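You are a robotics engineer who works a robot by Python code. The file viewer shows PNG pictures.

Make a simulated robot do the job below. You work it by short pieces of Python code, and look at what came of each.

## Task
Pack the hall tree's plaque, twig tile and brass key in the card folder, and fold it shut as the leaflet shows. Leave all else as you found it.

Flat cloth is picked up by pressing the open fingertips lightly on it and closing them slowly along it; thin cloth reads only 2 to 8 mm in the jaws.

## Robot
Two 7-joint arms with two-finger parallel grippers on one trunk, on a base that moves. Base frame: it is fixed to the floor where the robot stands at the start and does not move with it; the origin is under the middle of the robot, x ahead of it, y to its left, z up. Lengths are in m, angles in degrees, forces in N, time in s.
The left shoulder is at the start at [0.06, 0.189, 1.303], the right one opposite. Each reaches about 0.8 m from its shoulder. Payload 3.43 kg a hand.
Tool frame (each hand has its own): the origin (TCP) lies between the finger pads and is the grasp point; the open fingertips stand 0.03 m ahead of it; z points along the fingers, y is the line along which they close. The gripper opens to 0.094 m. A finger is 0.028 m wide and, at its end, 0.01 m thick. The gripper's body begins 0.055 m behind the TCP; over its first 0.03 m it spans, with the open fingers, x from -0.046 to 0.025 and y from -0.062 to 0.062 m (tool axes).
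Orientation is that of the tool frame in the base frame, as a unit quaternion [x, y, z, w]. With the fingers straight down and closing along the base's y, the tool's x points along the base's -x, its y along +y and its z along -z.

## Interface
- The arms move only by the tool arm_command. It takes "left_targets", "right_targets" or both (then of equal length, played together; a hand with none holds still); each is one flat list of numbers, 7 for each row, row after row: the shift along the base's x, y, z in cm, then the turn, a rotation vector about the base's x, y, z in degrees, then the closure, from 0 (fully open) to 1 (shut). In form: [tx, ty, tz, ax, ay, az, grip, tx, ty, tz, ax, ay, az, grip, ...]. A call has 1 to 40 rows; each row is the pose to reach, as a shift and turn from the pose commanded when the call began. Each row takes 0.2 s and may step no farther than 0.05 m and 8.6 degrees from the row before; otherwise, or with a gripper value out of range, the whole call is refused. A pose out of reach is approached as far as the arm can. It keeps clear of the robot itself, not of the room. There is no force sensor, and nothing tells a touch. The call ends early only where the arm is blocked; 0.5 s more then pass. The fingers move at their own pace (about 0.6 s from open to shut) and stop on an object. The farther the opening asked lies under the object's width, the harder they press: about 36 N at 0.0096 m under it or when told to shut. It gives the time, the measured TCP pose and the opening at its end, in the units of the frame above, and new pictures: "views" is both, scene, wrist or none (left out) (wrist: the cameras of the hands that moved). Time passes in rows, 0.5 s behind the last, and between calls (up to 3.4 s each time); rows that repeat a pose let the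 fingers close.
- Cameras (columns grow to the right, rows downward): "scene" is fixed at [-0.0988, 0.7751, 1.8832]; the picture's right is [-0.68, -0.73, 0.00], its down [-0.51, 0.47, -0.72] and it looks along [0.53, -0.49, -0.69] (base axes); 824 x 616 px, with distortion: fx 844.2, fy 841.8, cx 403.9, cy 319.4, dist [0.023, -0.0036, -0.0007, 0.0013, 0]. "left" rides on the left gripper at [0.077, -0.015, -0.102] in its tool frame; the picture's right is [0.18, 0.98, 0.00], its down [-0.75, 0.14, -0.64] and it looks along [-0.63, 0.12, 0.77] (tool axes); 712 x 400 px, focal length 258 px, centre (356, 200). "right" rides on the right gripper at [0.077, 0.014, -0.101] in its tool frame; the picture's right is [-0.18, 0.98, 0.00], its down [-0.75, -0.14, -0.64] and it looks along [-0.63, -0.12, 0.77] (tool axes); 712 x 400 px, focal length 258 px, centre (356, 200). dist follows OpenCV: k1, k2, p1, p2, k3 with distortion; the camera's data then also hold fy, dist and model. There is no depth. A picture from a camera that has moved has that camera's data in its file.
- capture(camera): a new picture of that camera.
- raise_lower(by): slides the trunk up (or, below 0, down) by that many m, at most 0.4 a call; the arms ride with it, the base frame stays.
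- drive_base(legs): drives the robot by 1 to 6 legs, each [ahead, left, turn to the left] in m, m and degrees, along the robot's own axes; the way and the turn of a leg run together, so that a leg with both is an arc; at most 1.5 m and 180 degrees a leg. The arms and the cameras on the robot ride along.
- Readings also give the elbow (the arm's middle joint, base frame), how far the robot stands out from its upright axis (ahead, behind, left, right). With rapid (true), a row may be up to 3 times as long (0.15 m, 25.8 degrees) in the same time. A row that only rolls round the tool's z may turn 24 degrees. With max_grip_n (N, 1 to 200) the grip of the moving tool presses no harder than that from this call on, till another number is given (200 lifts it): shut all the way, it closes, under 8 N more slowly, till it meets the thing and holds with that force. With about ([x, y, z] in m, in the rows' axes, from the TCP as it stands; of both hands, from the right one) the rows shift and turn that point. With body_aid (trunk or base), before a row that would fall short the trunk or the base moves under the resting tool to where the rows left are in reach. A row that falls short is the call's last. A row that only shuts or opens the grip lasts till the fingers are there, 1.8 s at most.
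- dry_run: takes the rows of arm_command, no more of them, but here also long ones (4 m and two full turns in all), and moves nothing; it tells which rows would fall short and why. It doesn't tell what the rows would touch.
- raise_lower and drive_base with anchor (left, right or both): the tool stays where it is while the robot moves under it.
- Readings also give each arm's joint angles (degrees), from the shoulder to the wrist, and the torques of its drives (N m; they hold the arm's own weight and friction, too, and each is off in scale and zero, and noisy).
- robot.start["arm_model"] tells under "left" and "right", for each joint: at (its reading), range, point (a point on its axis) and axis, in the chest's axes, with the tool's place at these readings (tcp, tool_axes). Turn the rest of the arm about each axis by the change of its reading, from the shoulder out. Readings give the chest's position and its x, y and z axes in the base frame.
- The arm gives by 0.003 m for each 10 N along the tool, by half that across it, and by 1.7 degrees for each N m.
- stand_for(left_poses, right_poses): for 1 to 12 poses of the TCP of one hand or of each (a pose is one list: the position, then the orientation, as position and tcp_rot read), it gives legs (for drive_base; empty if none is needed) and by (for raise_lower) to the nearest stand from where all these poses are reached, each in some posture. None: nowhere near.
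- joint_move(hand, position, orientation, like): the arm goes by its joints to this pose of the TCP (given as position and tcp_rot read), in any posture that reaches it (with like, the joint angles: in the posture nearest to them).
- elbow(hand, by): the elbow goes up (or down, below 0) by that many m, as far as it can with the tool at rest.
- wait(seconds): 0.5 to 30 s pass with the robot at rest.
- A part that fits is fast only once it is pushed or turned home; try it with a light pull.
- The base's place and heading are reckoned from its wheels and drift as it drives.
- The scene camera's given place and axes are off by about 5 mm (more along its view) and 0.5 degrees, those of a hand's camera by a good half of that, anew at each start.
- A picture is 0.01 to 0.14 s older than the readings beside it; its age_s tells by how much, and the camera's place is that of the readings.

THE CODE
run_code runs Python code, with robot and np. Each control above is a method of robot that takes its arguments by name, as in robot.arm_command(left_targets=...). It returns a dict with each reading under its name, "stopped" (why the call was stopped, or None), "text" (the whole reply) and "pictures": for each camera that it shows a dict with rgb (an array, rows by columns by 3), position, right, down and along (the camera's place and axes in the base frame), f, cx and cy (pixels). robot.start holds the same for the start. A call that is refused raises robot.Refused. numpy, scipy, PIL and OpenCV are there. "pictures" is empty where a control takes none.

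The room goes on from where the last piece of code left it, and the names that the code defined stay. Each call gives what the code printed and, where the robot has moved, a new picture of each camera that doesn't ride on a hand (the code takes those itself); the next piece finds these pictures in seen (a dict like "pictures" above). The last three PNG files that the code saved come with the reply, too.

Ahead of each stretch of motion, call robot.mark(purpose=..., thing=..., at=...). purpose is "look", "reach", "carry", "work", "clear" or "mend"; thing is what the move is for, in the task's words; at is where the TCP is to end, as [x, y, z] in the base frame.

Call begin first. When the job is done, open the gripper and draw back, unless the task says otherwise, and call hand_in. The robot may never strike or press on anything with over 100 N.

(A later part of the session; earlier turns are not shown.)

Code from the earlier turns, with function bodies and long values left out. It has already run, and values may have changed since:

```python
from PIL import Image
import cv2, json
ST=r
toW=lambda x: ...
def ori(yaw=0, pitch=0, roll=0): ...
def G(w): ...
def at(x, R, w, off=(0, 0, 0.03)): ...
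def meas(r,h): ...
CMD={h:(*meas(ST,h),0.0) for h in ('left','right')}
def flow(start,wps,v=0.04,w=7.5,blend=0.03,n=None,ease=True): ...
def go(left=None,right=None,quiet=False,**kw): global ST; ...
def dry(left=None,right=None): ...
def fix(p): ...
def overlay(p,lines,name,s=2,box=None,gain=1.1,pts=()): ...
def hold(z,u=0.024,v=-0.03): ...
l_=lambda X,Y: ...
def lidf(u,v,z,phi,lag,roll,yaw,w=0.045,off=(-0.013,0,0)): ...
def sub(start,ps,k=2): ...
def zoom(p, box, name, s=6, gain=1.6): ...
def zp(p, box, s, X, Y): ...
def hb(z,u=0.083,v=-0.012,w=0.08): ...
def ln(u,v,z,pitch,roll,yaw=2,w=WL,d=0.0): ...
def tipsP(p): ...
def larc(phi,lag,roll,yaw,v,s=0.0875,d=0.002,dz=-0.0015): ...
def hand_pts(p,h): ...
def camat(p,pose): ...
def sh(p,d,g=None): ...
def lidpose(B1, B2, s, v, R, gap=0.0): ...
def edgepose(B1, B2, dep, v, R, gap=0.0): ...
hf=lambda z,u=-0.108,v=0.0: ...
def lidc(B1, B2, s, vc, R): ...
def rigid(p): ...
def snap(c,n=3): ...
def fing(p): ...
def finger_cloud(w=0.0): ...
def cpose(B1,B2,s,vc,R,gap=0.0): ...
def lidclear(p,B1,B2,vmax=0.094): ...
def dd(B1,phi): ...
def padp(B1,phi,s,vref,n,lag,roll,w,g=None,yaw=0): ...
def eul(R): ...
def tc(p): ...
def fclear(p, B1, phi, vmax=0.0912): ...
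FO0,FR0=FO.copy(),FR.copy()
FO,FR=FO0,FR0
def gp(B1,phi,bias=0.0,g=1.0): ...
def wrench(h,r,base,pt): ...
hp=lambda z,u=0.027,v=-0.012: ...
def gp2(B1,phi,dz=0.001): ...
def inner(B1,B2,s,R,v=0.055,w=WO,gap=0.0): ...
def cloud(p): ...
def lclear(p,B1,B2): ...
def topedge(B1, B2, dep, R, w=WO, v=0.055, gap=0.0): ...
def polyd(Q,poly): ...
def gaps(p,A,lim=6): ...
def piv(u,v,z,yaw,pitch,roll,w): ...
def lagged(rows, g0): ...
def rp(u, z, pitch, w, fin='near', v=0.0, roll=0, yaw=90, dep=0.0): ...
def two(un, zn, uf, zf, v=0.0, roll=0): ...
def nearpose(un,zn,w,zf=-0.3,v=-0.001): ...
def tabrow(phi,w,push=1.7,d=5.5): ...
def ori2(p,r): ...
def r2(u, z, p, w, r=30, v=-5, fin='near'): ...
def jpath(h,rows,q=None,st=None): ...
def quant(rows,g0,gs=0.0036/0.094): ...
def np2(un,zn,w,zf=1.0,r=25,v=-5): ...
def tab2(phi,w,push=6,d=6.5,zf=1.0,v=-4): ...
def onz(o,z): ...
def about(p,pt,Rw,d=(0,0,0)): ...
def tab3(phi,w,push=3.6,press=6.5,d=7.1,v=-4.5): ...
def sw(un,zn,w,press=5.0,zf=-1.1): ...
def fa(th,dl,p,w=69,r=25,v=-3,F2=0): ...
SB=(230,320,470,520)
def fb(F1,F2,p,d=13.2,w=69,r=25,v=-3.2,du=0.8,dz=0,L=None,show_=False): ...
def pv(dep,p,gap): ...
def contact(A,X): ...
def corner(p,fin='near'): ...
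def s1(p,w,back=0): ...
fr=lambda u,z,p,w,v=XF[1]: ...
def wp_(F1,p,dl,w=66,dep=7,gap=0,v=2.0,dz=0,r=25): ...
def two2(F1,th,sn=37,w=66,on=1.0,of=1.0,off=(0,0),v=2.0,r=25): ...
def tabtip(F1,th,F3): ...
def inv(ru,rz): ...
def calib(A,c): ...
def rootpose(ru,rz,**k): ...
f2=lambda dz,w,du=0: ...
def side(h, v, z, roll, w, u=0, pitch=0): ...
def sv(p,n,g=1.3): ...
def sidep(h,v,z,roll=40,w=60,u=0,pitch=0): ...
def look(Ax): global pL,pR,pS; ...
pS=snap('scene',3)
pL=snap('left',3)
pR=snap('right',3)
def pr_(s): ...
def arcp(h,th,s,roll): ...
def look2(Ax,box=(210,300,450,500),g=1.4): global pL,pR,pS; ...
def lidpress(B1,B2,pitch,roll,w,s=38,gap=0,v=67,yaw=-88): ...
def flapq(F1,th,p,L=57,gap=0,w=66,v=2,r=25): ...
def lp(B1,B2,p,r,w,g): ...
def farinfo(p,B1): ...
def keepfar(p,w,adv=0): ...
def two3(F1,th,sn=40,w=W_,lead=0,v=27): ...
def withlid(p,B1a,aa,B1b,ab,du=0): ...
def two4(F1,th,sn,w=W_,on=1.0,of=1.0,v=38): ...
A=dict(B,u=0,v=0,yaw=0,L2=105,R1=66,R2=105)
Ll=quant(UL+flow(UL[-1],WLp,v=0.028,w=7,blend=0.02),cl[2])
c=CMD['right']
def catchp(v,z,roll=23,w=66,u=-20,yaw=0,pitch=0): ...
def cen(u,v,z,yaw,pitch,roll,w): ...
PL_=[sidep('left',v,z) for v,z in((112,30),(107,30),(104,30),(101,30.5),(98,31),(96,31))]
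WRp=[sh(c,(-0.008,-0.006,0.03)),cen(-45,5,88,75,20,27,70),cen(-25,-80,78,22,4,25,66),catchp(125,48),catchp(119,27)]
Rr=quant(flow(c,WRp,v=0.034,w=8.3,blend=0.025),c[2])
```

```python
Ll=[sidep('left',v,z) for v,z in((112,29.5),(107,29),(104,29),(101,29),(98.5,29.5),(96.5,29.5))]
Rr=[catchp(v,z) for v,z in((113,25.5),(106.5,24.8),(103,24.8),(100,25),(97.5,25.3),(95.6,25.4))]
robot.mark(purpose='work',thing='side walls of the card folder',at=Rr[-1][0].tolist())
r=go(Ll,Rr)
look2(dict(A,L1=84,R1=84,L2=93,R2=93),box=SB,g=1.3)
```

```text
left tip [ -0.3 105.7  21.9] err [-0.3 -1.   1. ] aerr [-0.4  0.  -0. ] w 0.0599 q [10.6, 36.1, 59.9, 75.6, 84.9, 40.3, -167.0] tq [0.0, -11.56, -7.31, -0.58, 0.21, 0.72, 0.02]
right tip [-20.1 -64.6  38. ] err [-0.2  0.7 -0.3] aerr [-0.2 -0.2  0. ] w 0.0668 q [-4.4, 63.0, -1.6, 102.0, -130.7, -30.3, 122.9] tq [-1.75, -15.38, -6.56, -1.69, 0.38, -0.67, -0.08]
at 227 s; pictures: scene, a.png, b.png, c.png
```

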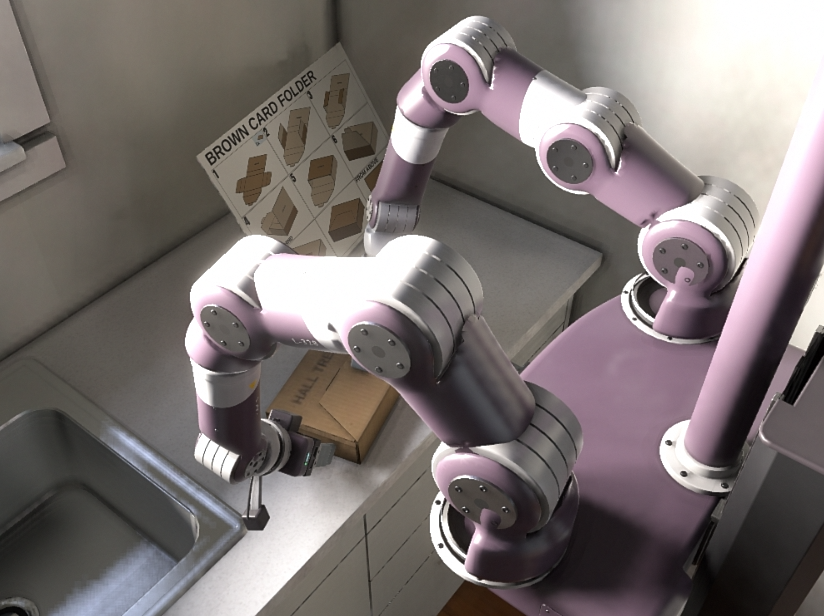

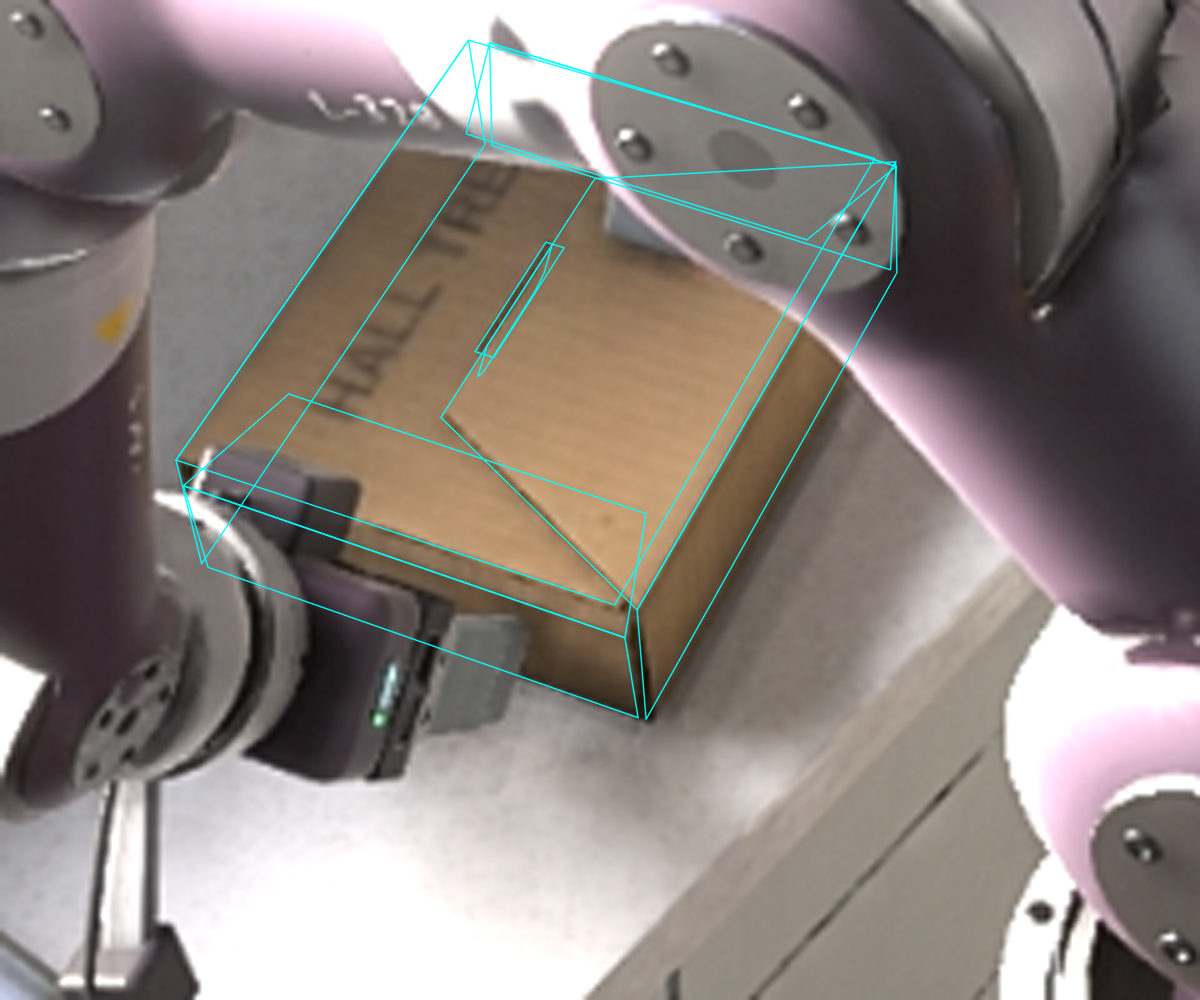

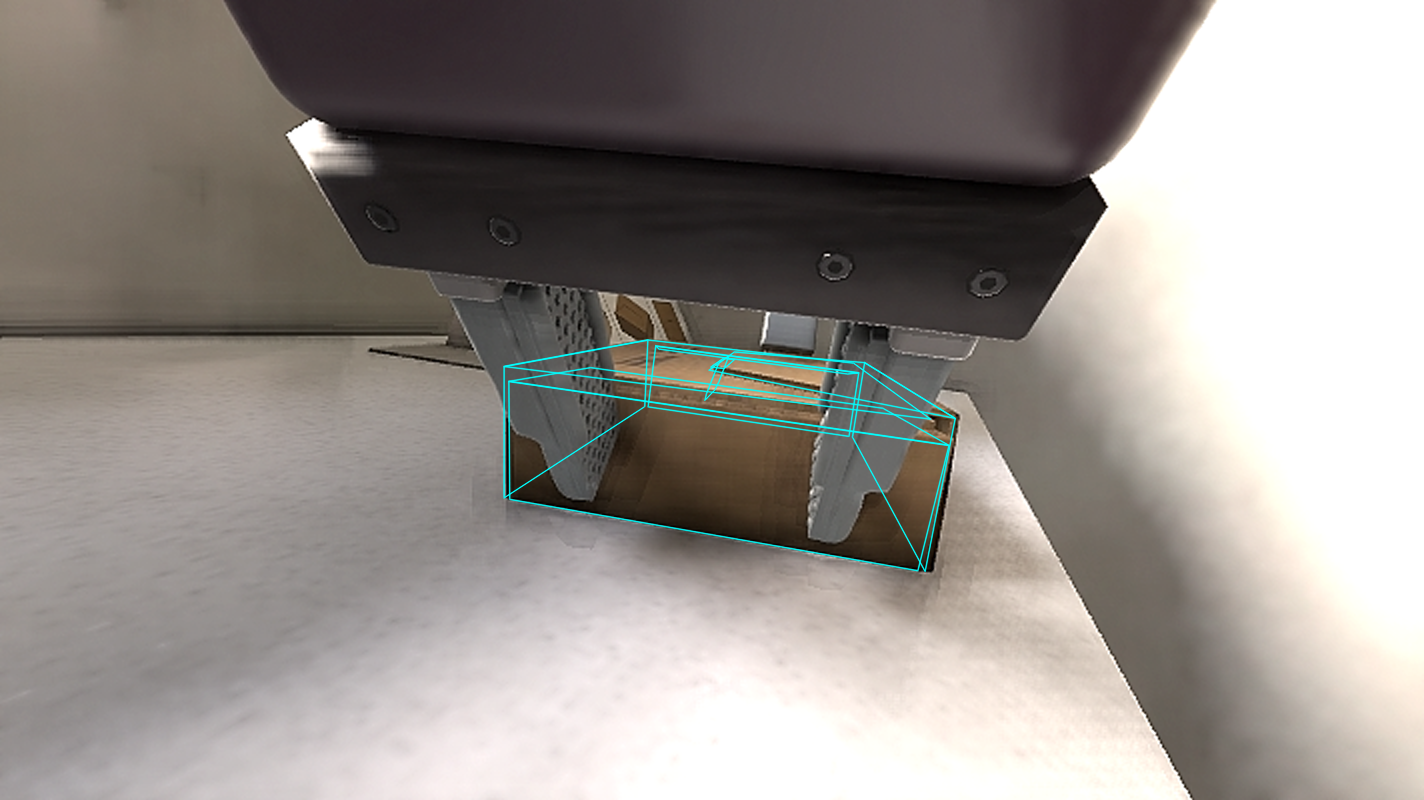

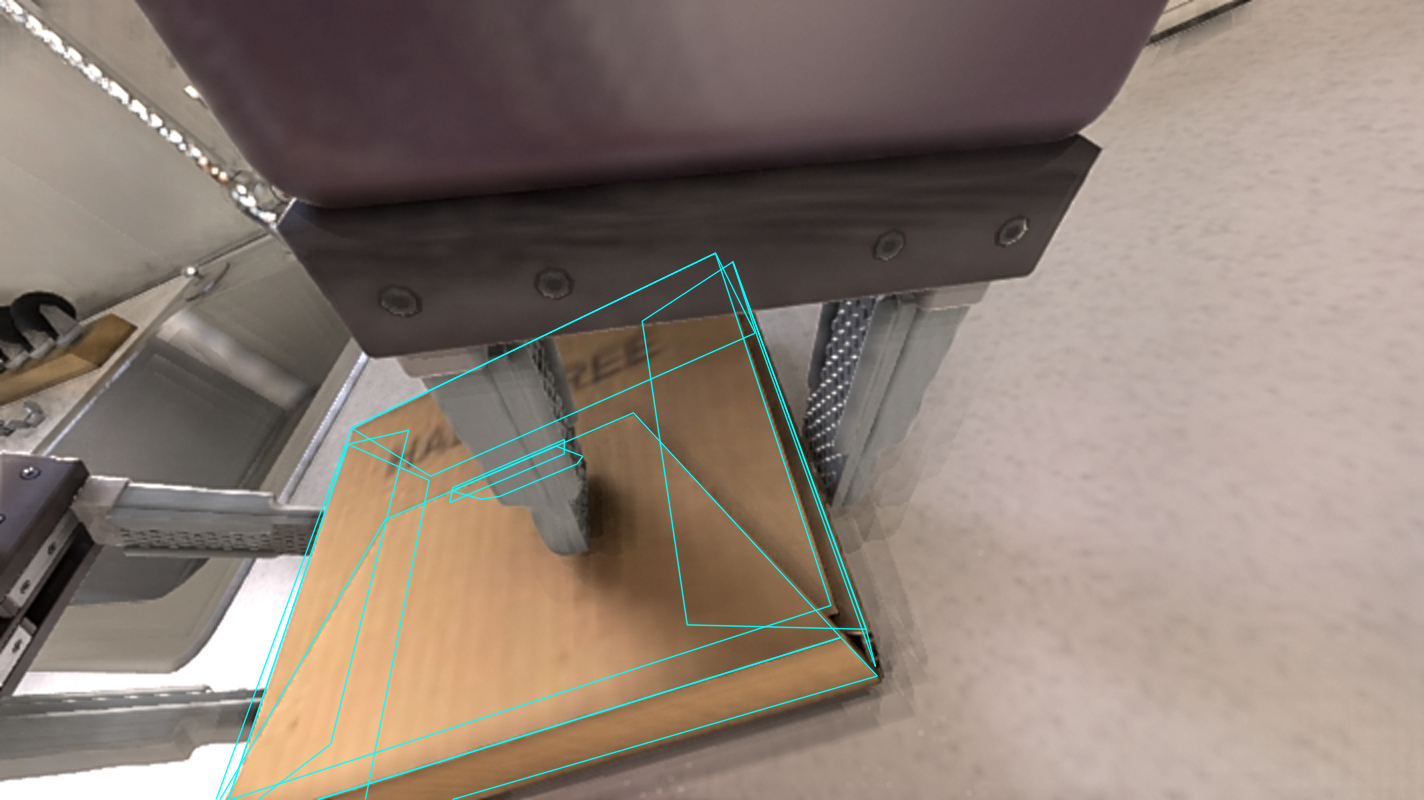

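```python
Ll=[sidep('left',v,z) for v,z in((98,29.5),(101,29.5),(105,29.5),(111,30),(116,31))]
Rr=[catchp(v,z) for v,z in((97,25.6),(100,26),(104,26.5),(110,27.5),(114,29))]
robot.mark(purpose='clear',thing='side walls of the card folder',at=Rr[-1][0].tolist())
r=go(Ll,Rr)
look2(dict(A,L1=78,R1=78,L2=97,R2=97),box=SB,g=1.3)
```

```text
left tip [  0.6 126.9  24.3] err [0.6 0.7 1.9] aerr [-0.4  0.  -0. ] w 0.0599 q [14.0, 35.8, 59.6, 76.2, 81.8, 40.8, -167.3] tq [-0.64, -11.2, -6.99, -1.4, 0.04, 0.62, 0.1]
right tip [-19.4 -84.1  41.9] err [ 0.5 -0.4 -0. ] aerr [-0.1 -0.4  0.1] w 0.0667 q [-1.7, 62.9, -2.0, 101.4, -133.6, -31.6, 123.2] tq [-1.35, -14.59, -6.8, -2.31, 0.27, -0.47, -0.04]
at 228 s; pictures: scene, a.png, b.png, c.png
```

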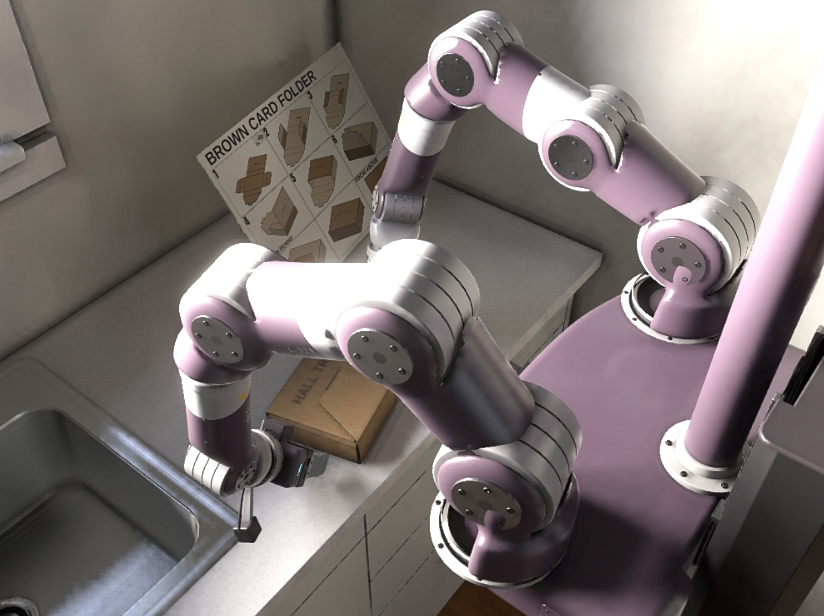

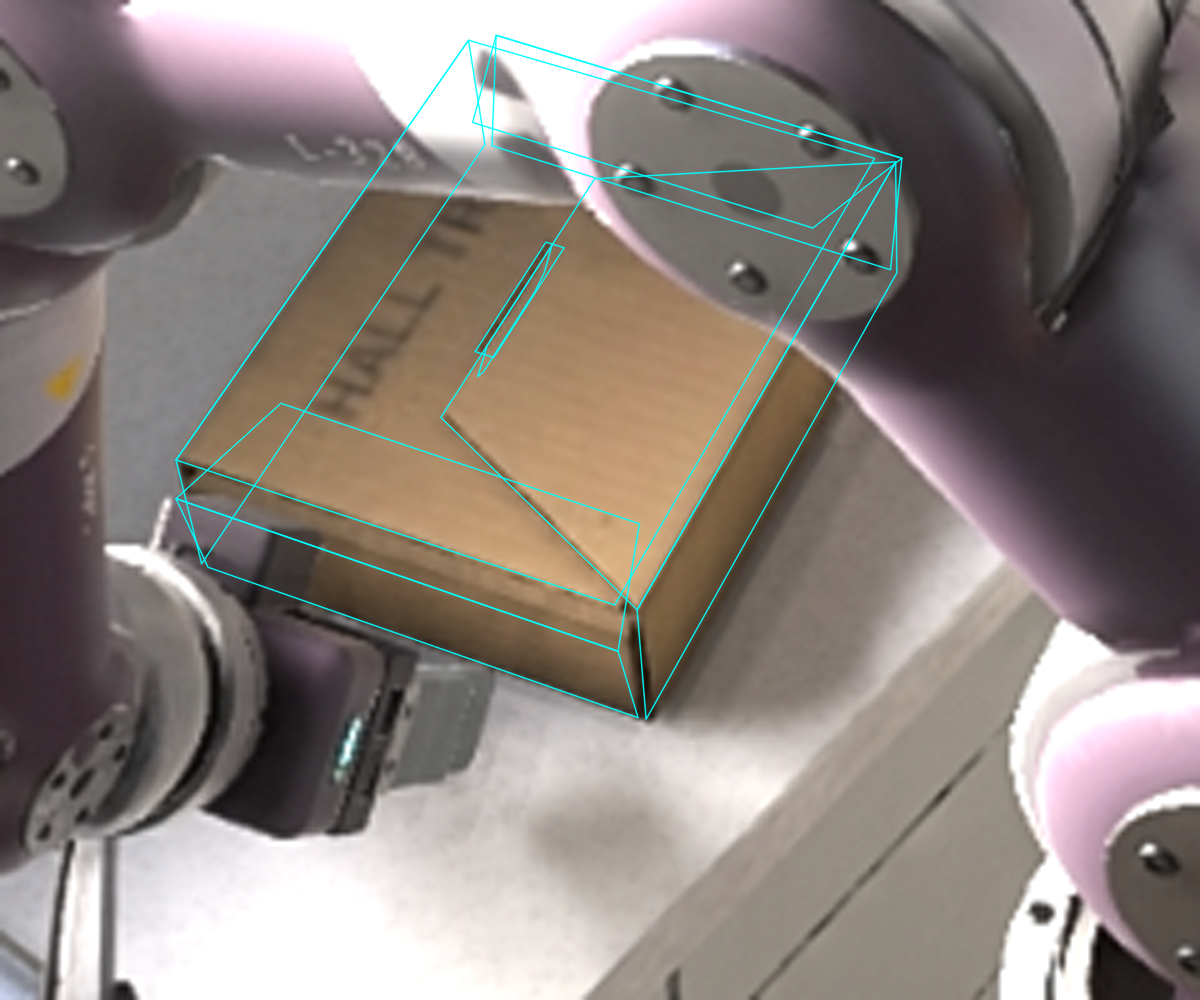

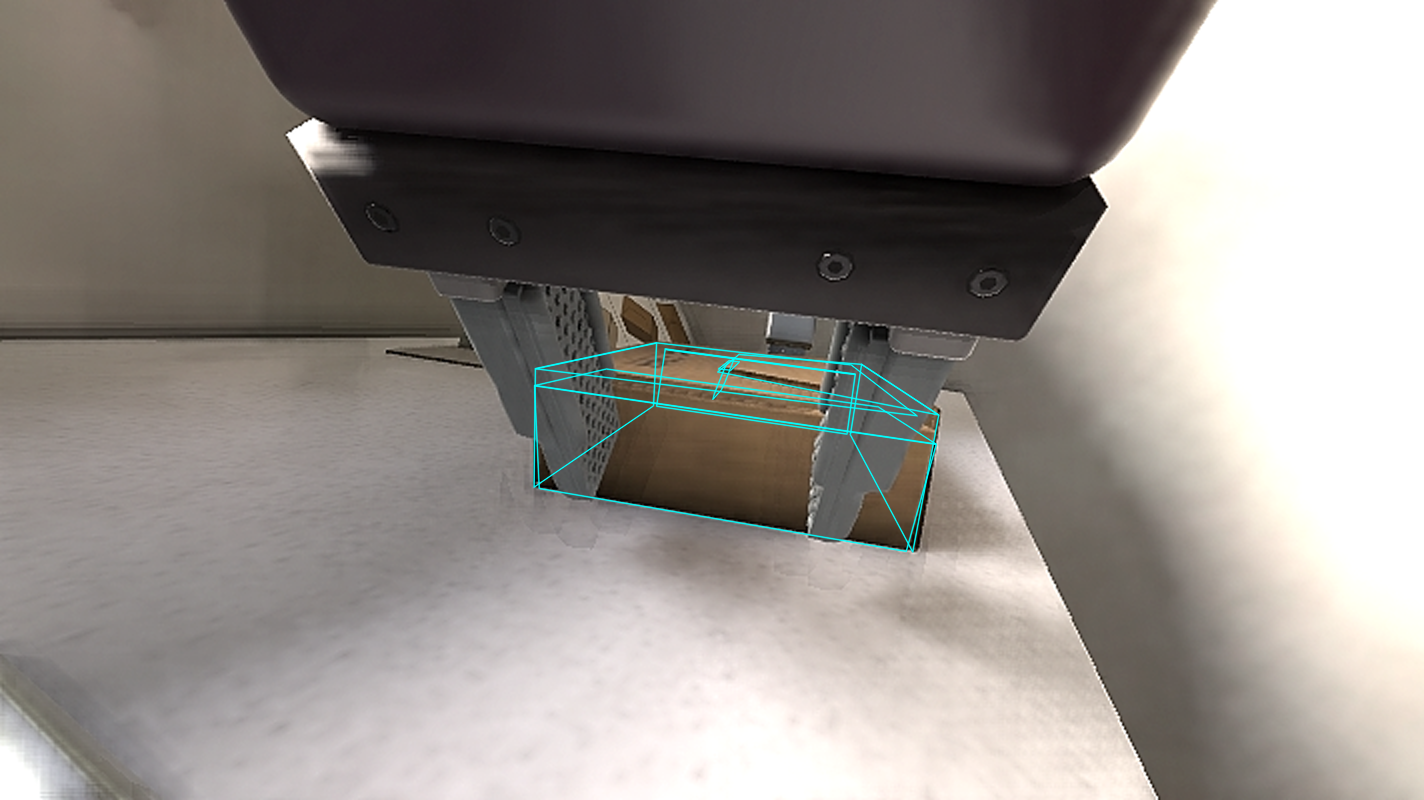

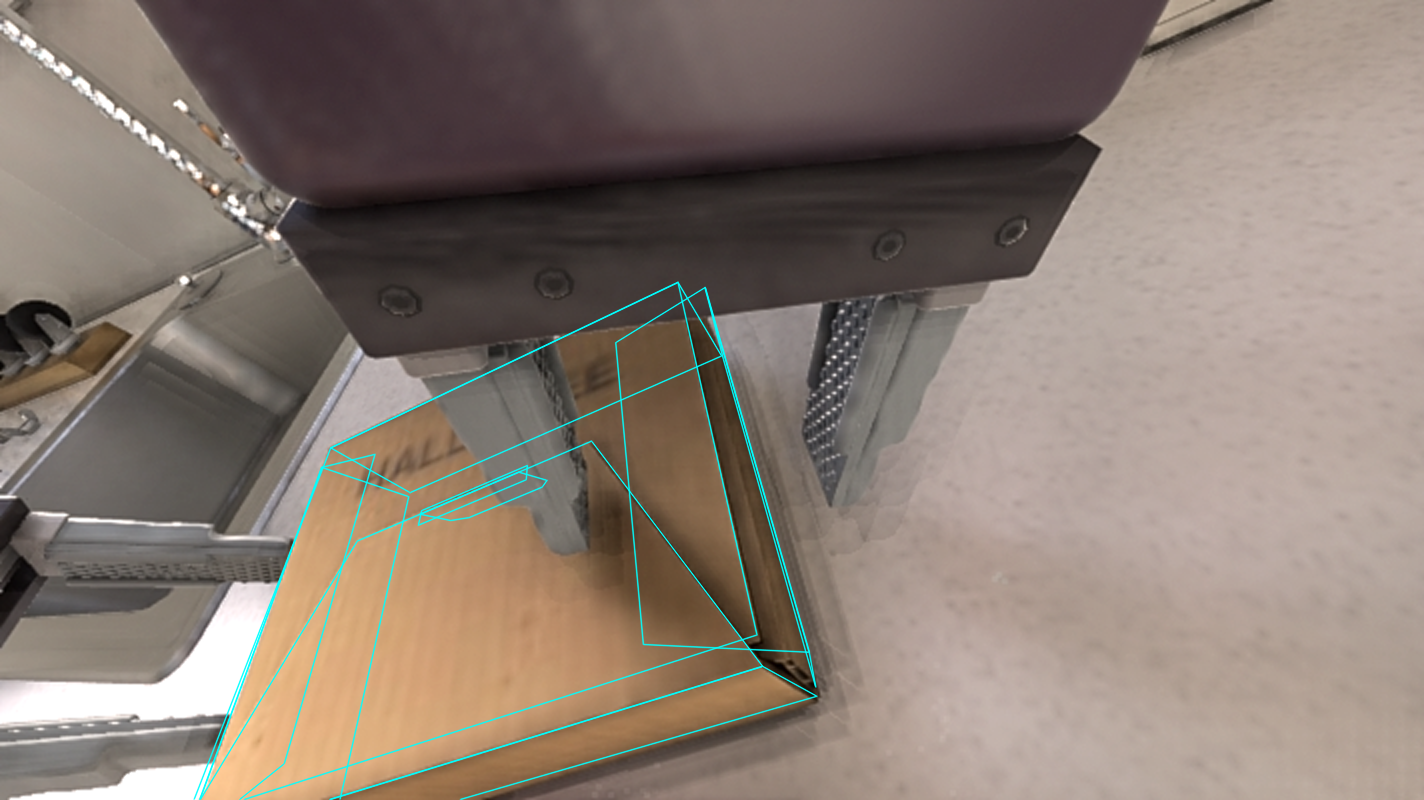

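```python
cl=CMD['left']; c=CMD['right']
EL=cen(-50,210,170,-70,0,-22,94); ER=cen(-50,-170,180,0,0,15,94)
Ll=flow(cl,[sh(cl,(0,0.022,0.035),G(0.066)),EL],v=0.04,w=7,blend=0.03)
Rr=flow(c,[sh(c,(0,-0.012,0.04),G(0.07)),ER],v=0.04,w=7,blend=0.03,n=len(Ll))
Ll=quant(Ll,cl[2]); Rr=quant(Rr,c[2])
Ax=dict(A,L1=84,R1=84,L2=93,R2=93); print([gaps(p,Ax,9) for p in Ll[:3]+Rr[:3]])
d=dry(Ll,Rr)
if 'every row is in reach' in d['text']:
    robot.mark(purpose='clear',thing='card folder',at=ER[0].tolist())
    r=go(Ll,Rr)
    look2(None,box=SB,g=1.3)
```

```text
[{'zmin': 28.4}, {'zmin': 57.3}, {'zmin': 83.2}, {'zmin': 40.8}, {'zmin': 68.0}, {'zmin': 92.8}]
every row is in reach
left tip [-49.8 209.1 169. ] err [-0.1 -0.9 -1. ] aerr [ 0.1 -0.4  0.1] w 0.0938 q [17.7, 6.3, 38.1, 117.4, 51.2, 28.6, -120.1] tq [-0.37, -7.55, -7.35, -1.84, 0.13, 0.34, 0.09]
right tip [ -50.2 -169.7  180.2] err [-0.3  0.3  0.2] aerr [ 0.  -0.2 -0.2] w 0.0939 q [6.9, 41.8, -6.8, 112.3, -158.0, -40.3, 140.2] tq [-0.49, -13.41, -6.94, -3.53, 0.29, -0.36, -0.06]
at 230 s; pictures: scene, a.png, b.png, c.png
```

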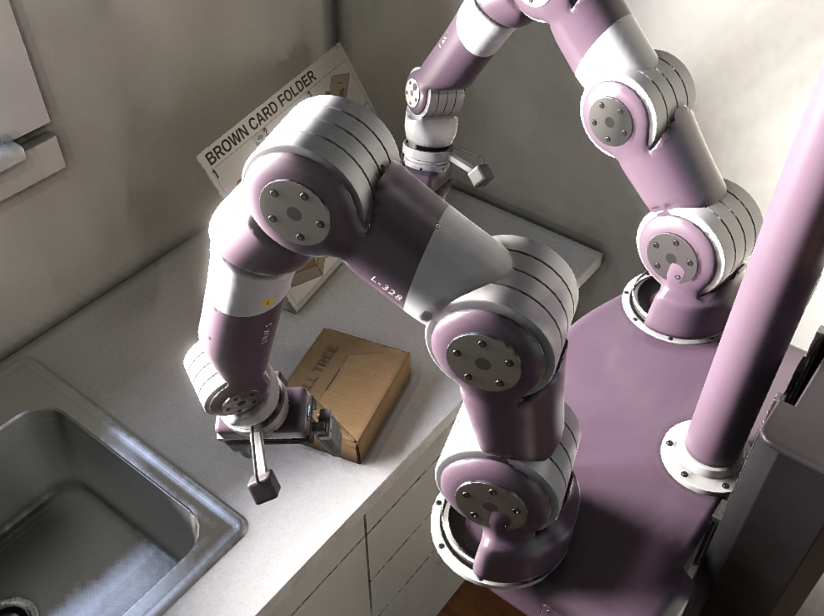

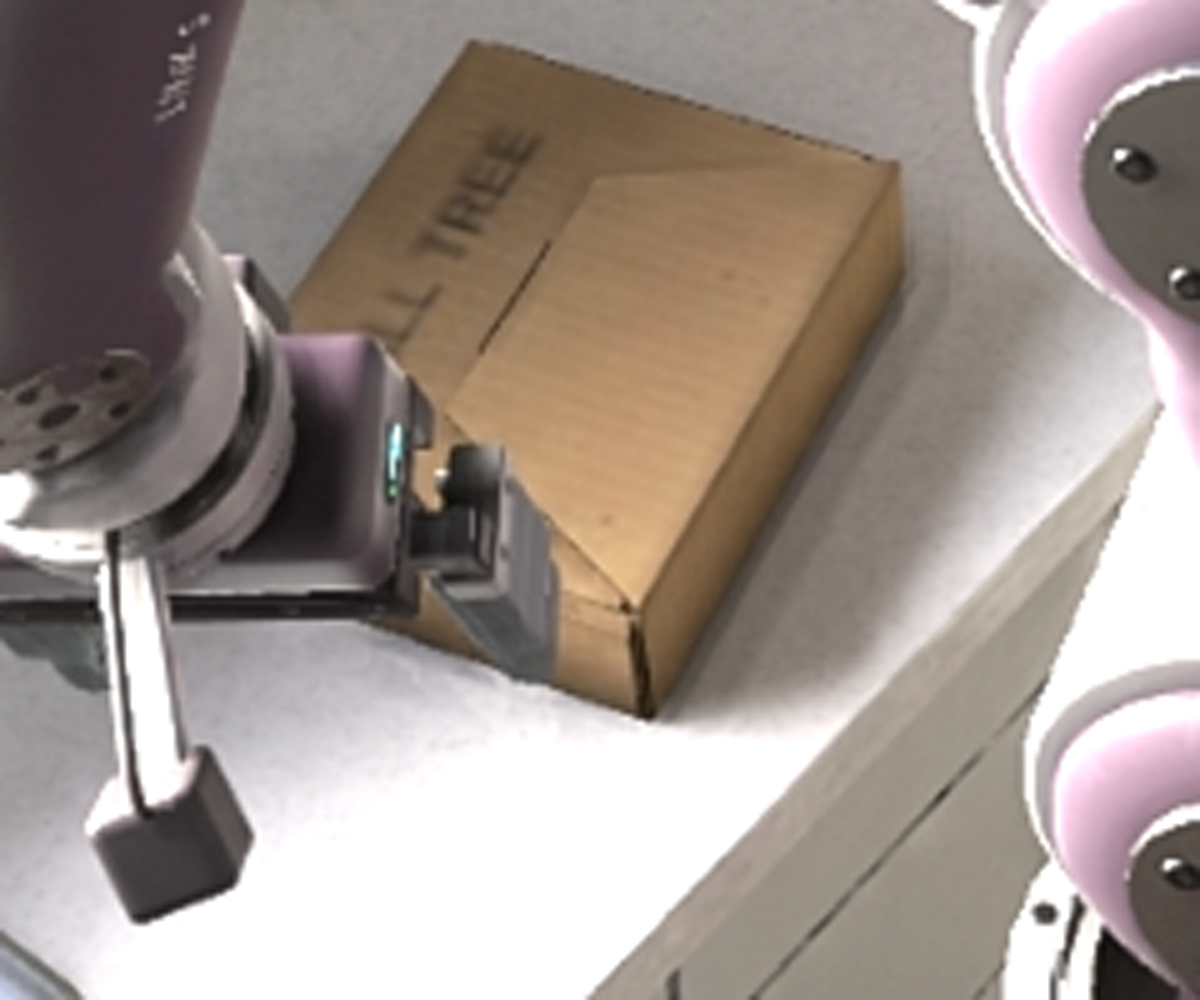

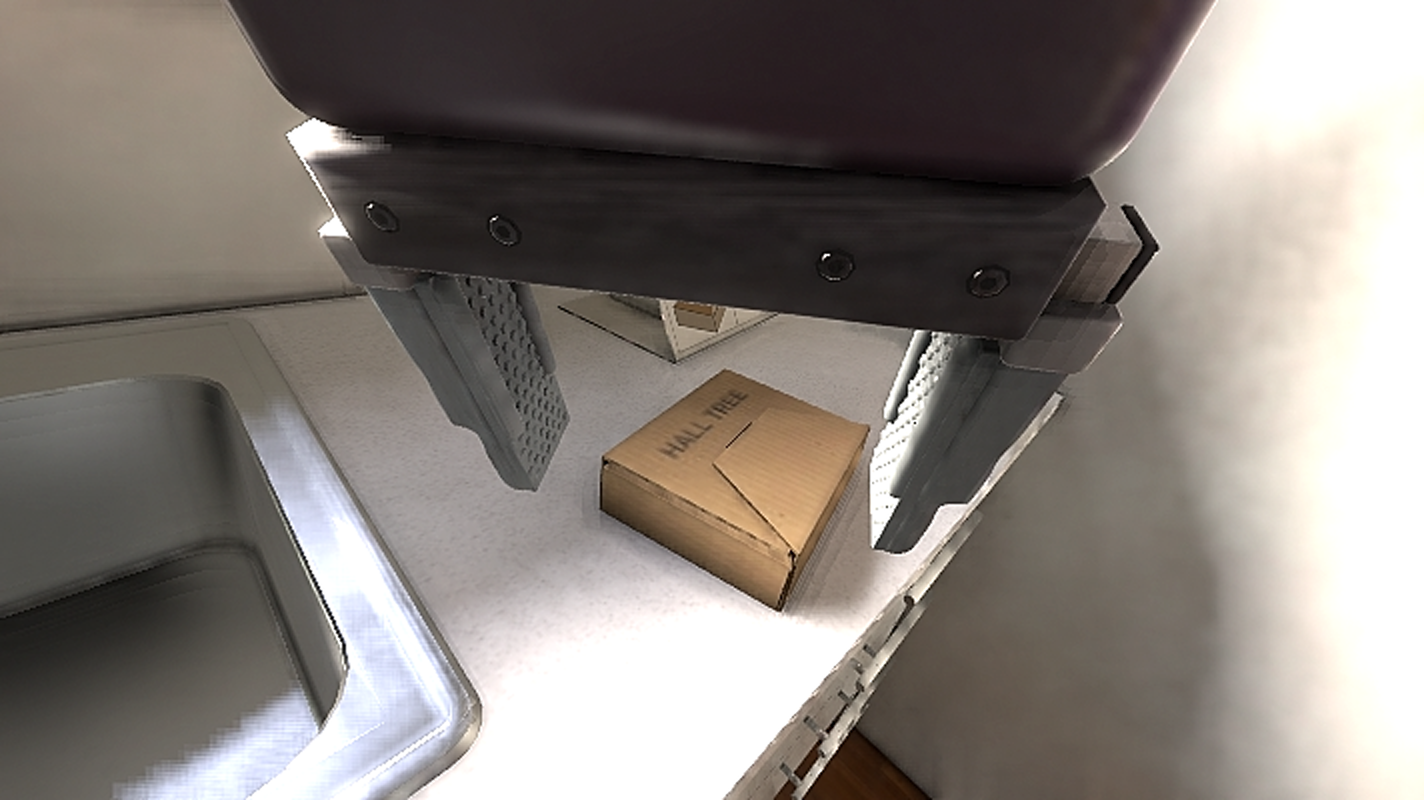

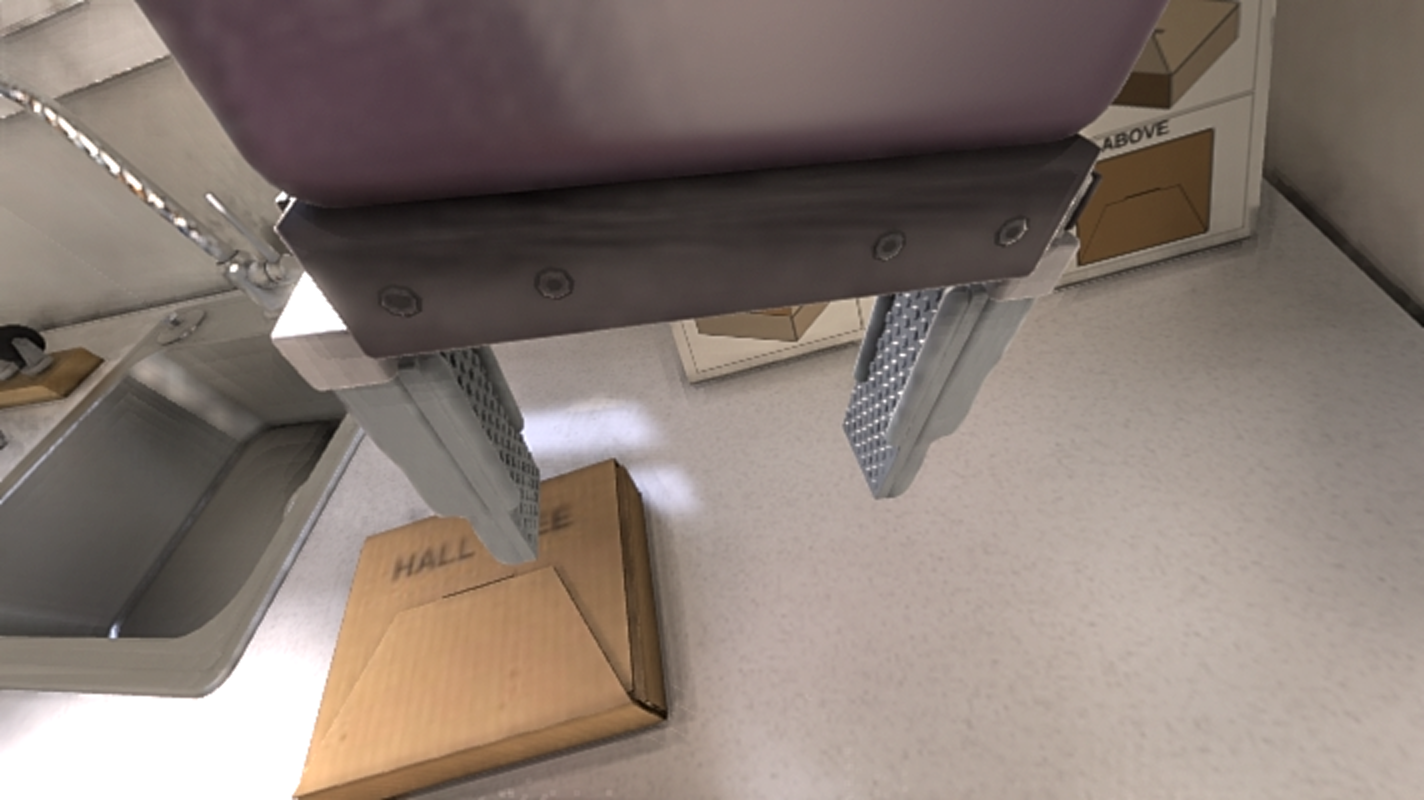

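```python
pS0,pL0,pR0=pS,pL,pR
robot.wait(seconds=5)
pS=snap('scene',3); pL=snap('left',3); pR=snap('right',3)
def shift(a,b,box):
    x0,y0,x1,y1=box; g=lambda p:cv2.cvtColor(np.asarray(p['rgb']).astype(np.float32),cv2.COLOR_RGB2GRAY)[y0:y1,x0:x1]
    return np.round(cv2.phaseCorrelate(g(a),g(b))[0],2), round(float(abs(g(a)-g(b)).mean()),2)
print('folder over 5 s',shift(pS0,pS,(320,325,415,465)))
s0=robot.start['pictures']['scene']
print('leaflet vs start',shift(s0,pS,(195,40,345,100)))
print('folder now',FO,np.degrees(np.arctan2(FR[1,0],FR[0,0])),'FO0',FO0)
Image.fromarray(np.hstack([np.asarray(s0['rgb']),np.asarray(pS['rgb']).astype(np.uint8)])).save('a.png')
zoom(pL,(560,340,920,640),'b.png',s=6,gain=1.3)
```

```text
folder over 5 s (array([0.02, 0.04]), 1.04)
leaflet vs start (array([ 0.83, -0.96]), 9.09)
folder now [0.56604625 0.28845959 0.9127    ] 24.44398248873037 FO0 [0.55065045 0.30695428 0.9127    ]
at 235 s; pictures: scene, a.png, b.png
```

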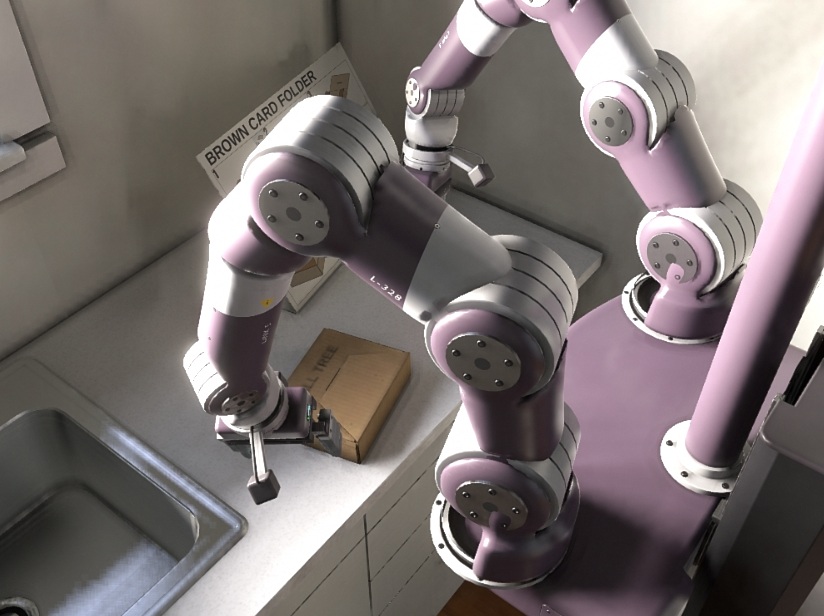

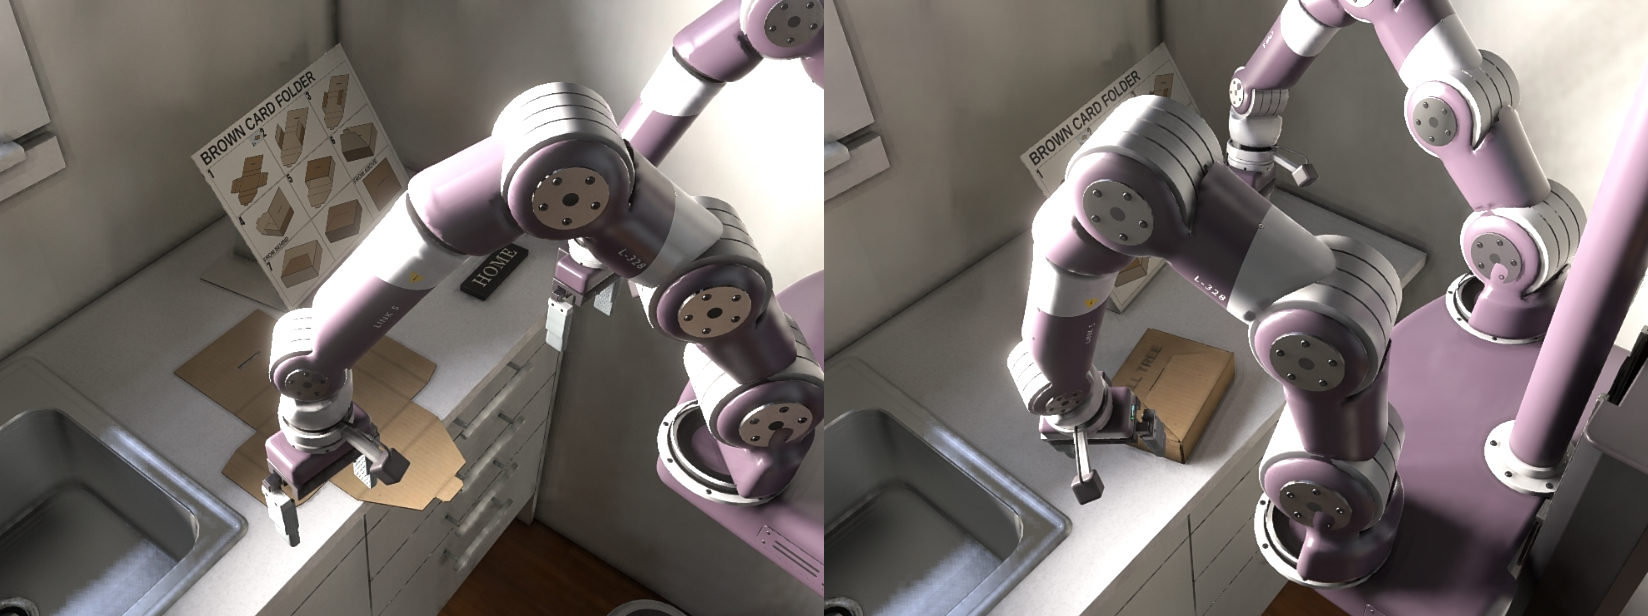

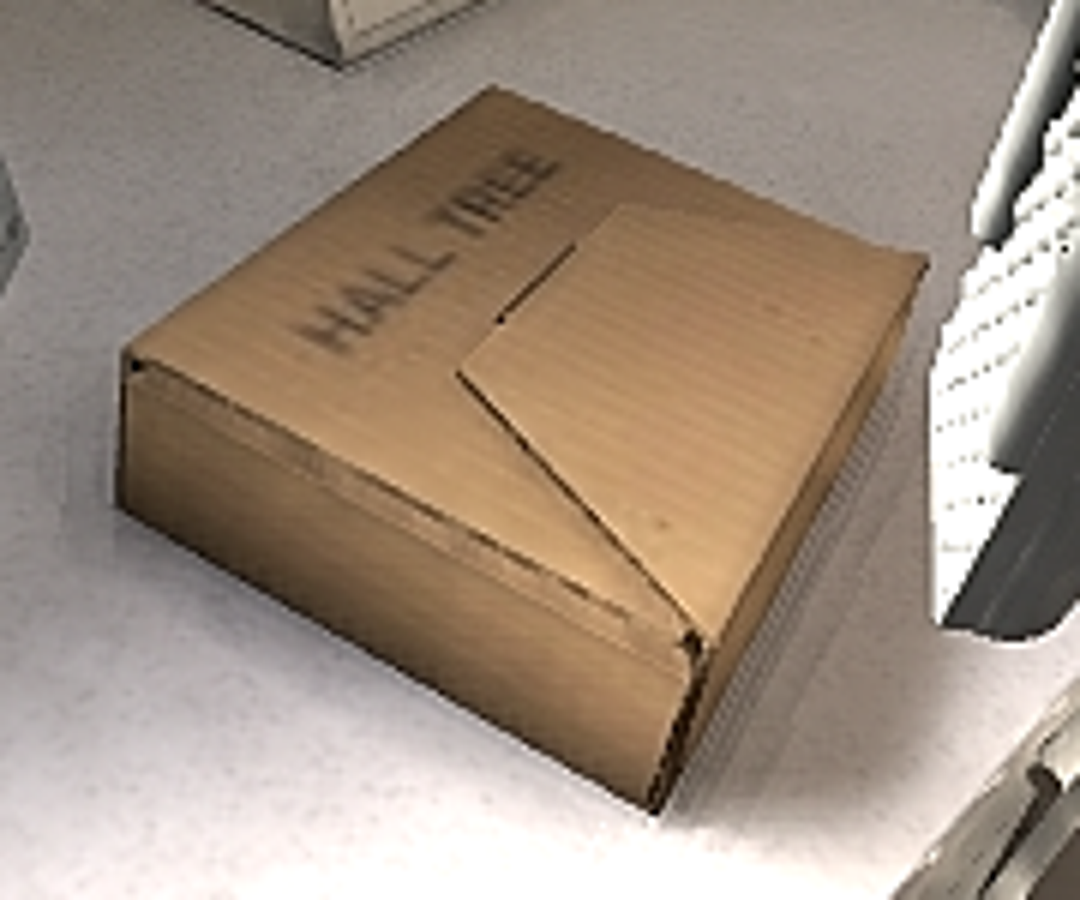

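```python
a0=np.asarray(s0['rgb']).astype(np.uint8); a1=np.asarray(pS0['rgb']).astype(np.uint8); a2=np.asarray(pL0['rgb'])
cr=lambda a:cv2.resize(a[30:330,170:430],None,fx=3,fy=3,interpolation=cv2.INTER_CUBIC)
Image.fromarray(np.clip(np.hstack([cr(a0),cr(a1)]).astype(float)*1.3,0,255).astype(np.uint8)).save('a.png')
for nm,b in(('left top',(185,140,235,175)),('right top',(305,35,350,85))): print(nm,shift(s0,pS,b))
print('mm per px there ~',np.linalg.norm(toW([0.2,-0.1,0.25])-fix(pS)['position'])/844*1000)
print('folder moved',np.linalg.norm(FO-FO0)*1000)
```

```text
left top (array([4.17, 0.09]), 23.94)
right top (array([ 1.64, -0.42]), 5.71)
mm per px there ~ 1.473173893706691
folder moved 24.064168200545286
at 235 s; pictures: a.png
```

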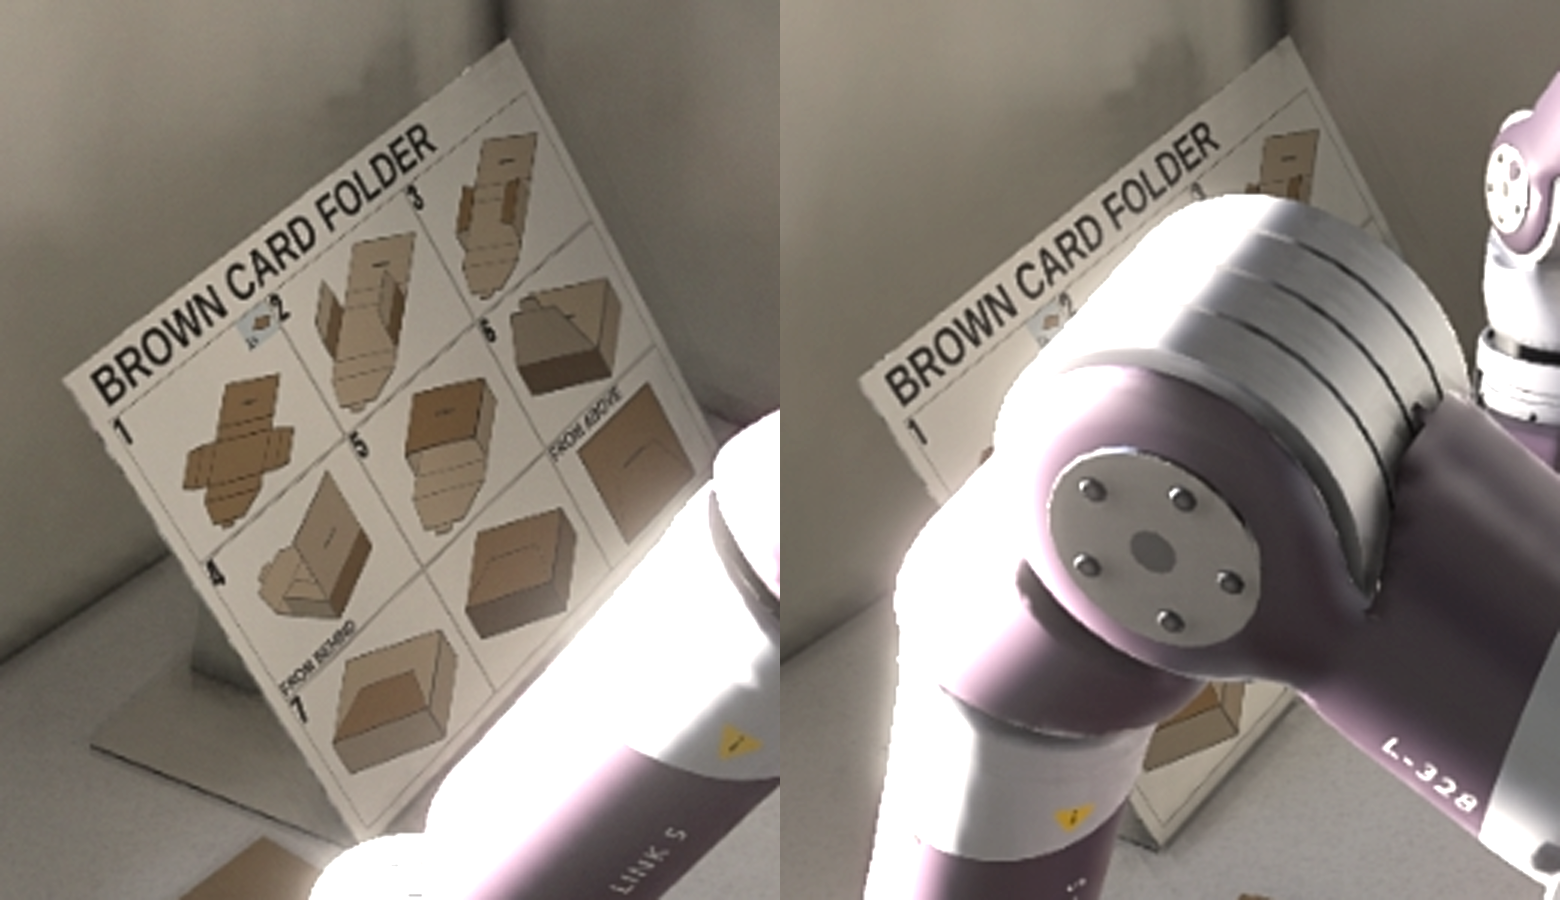

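Request:
hand_in()

```text
Handed in.
```

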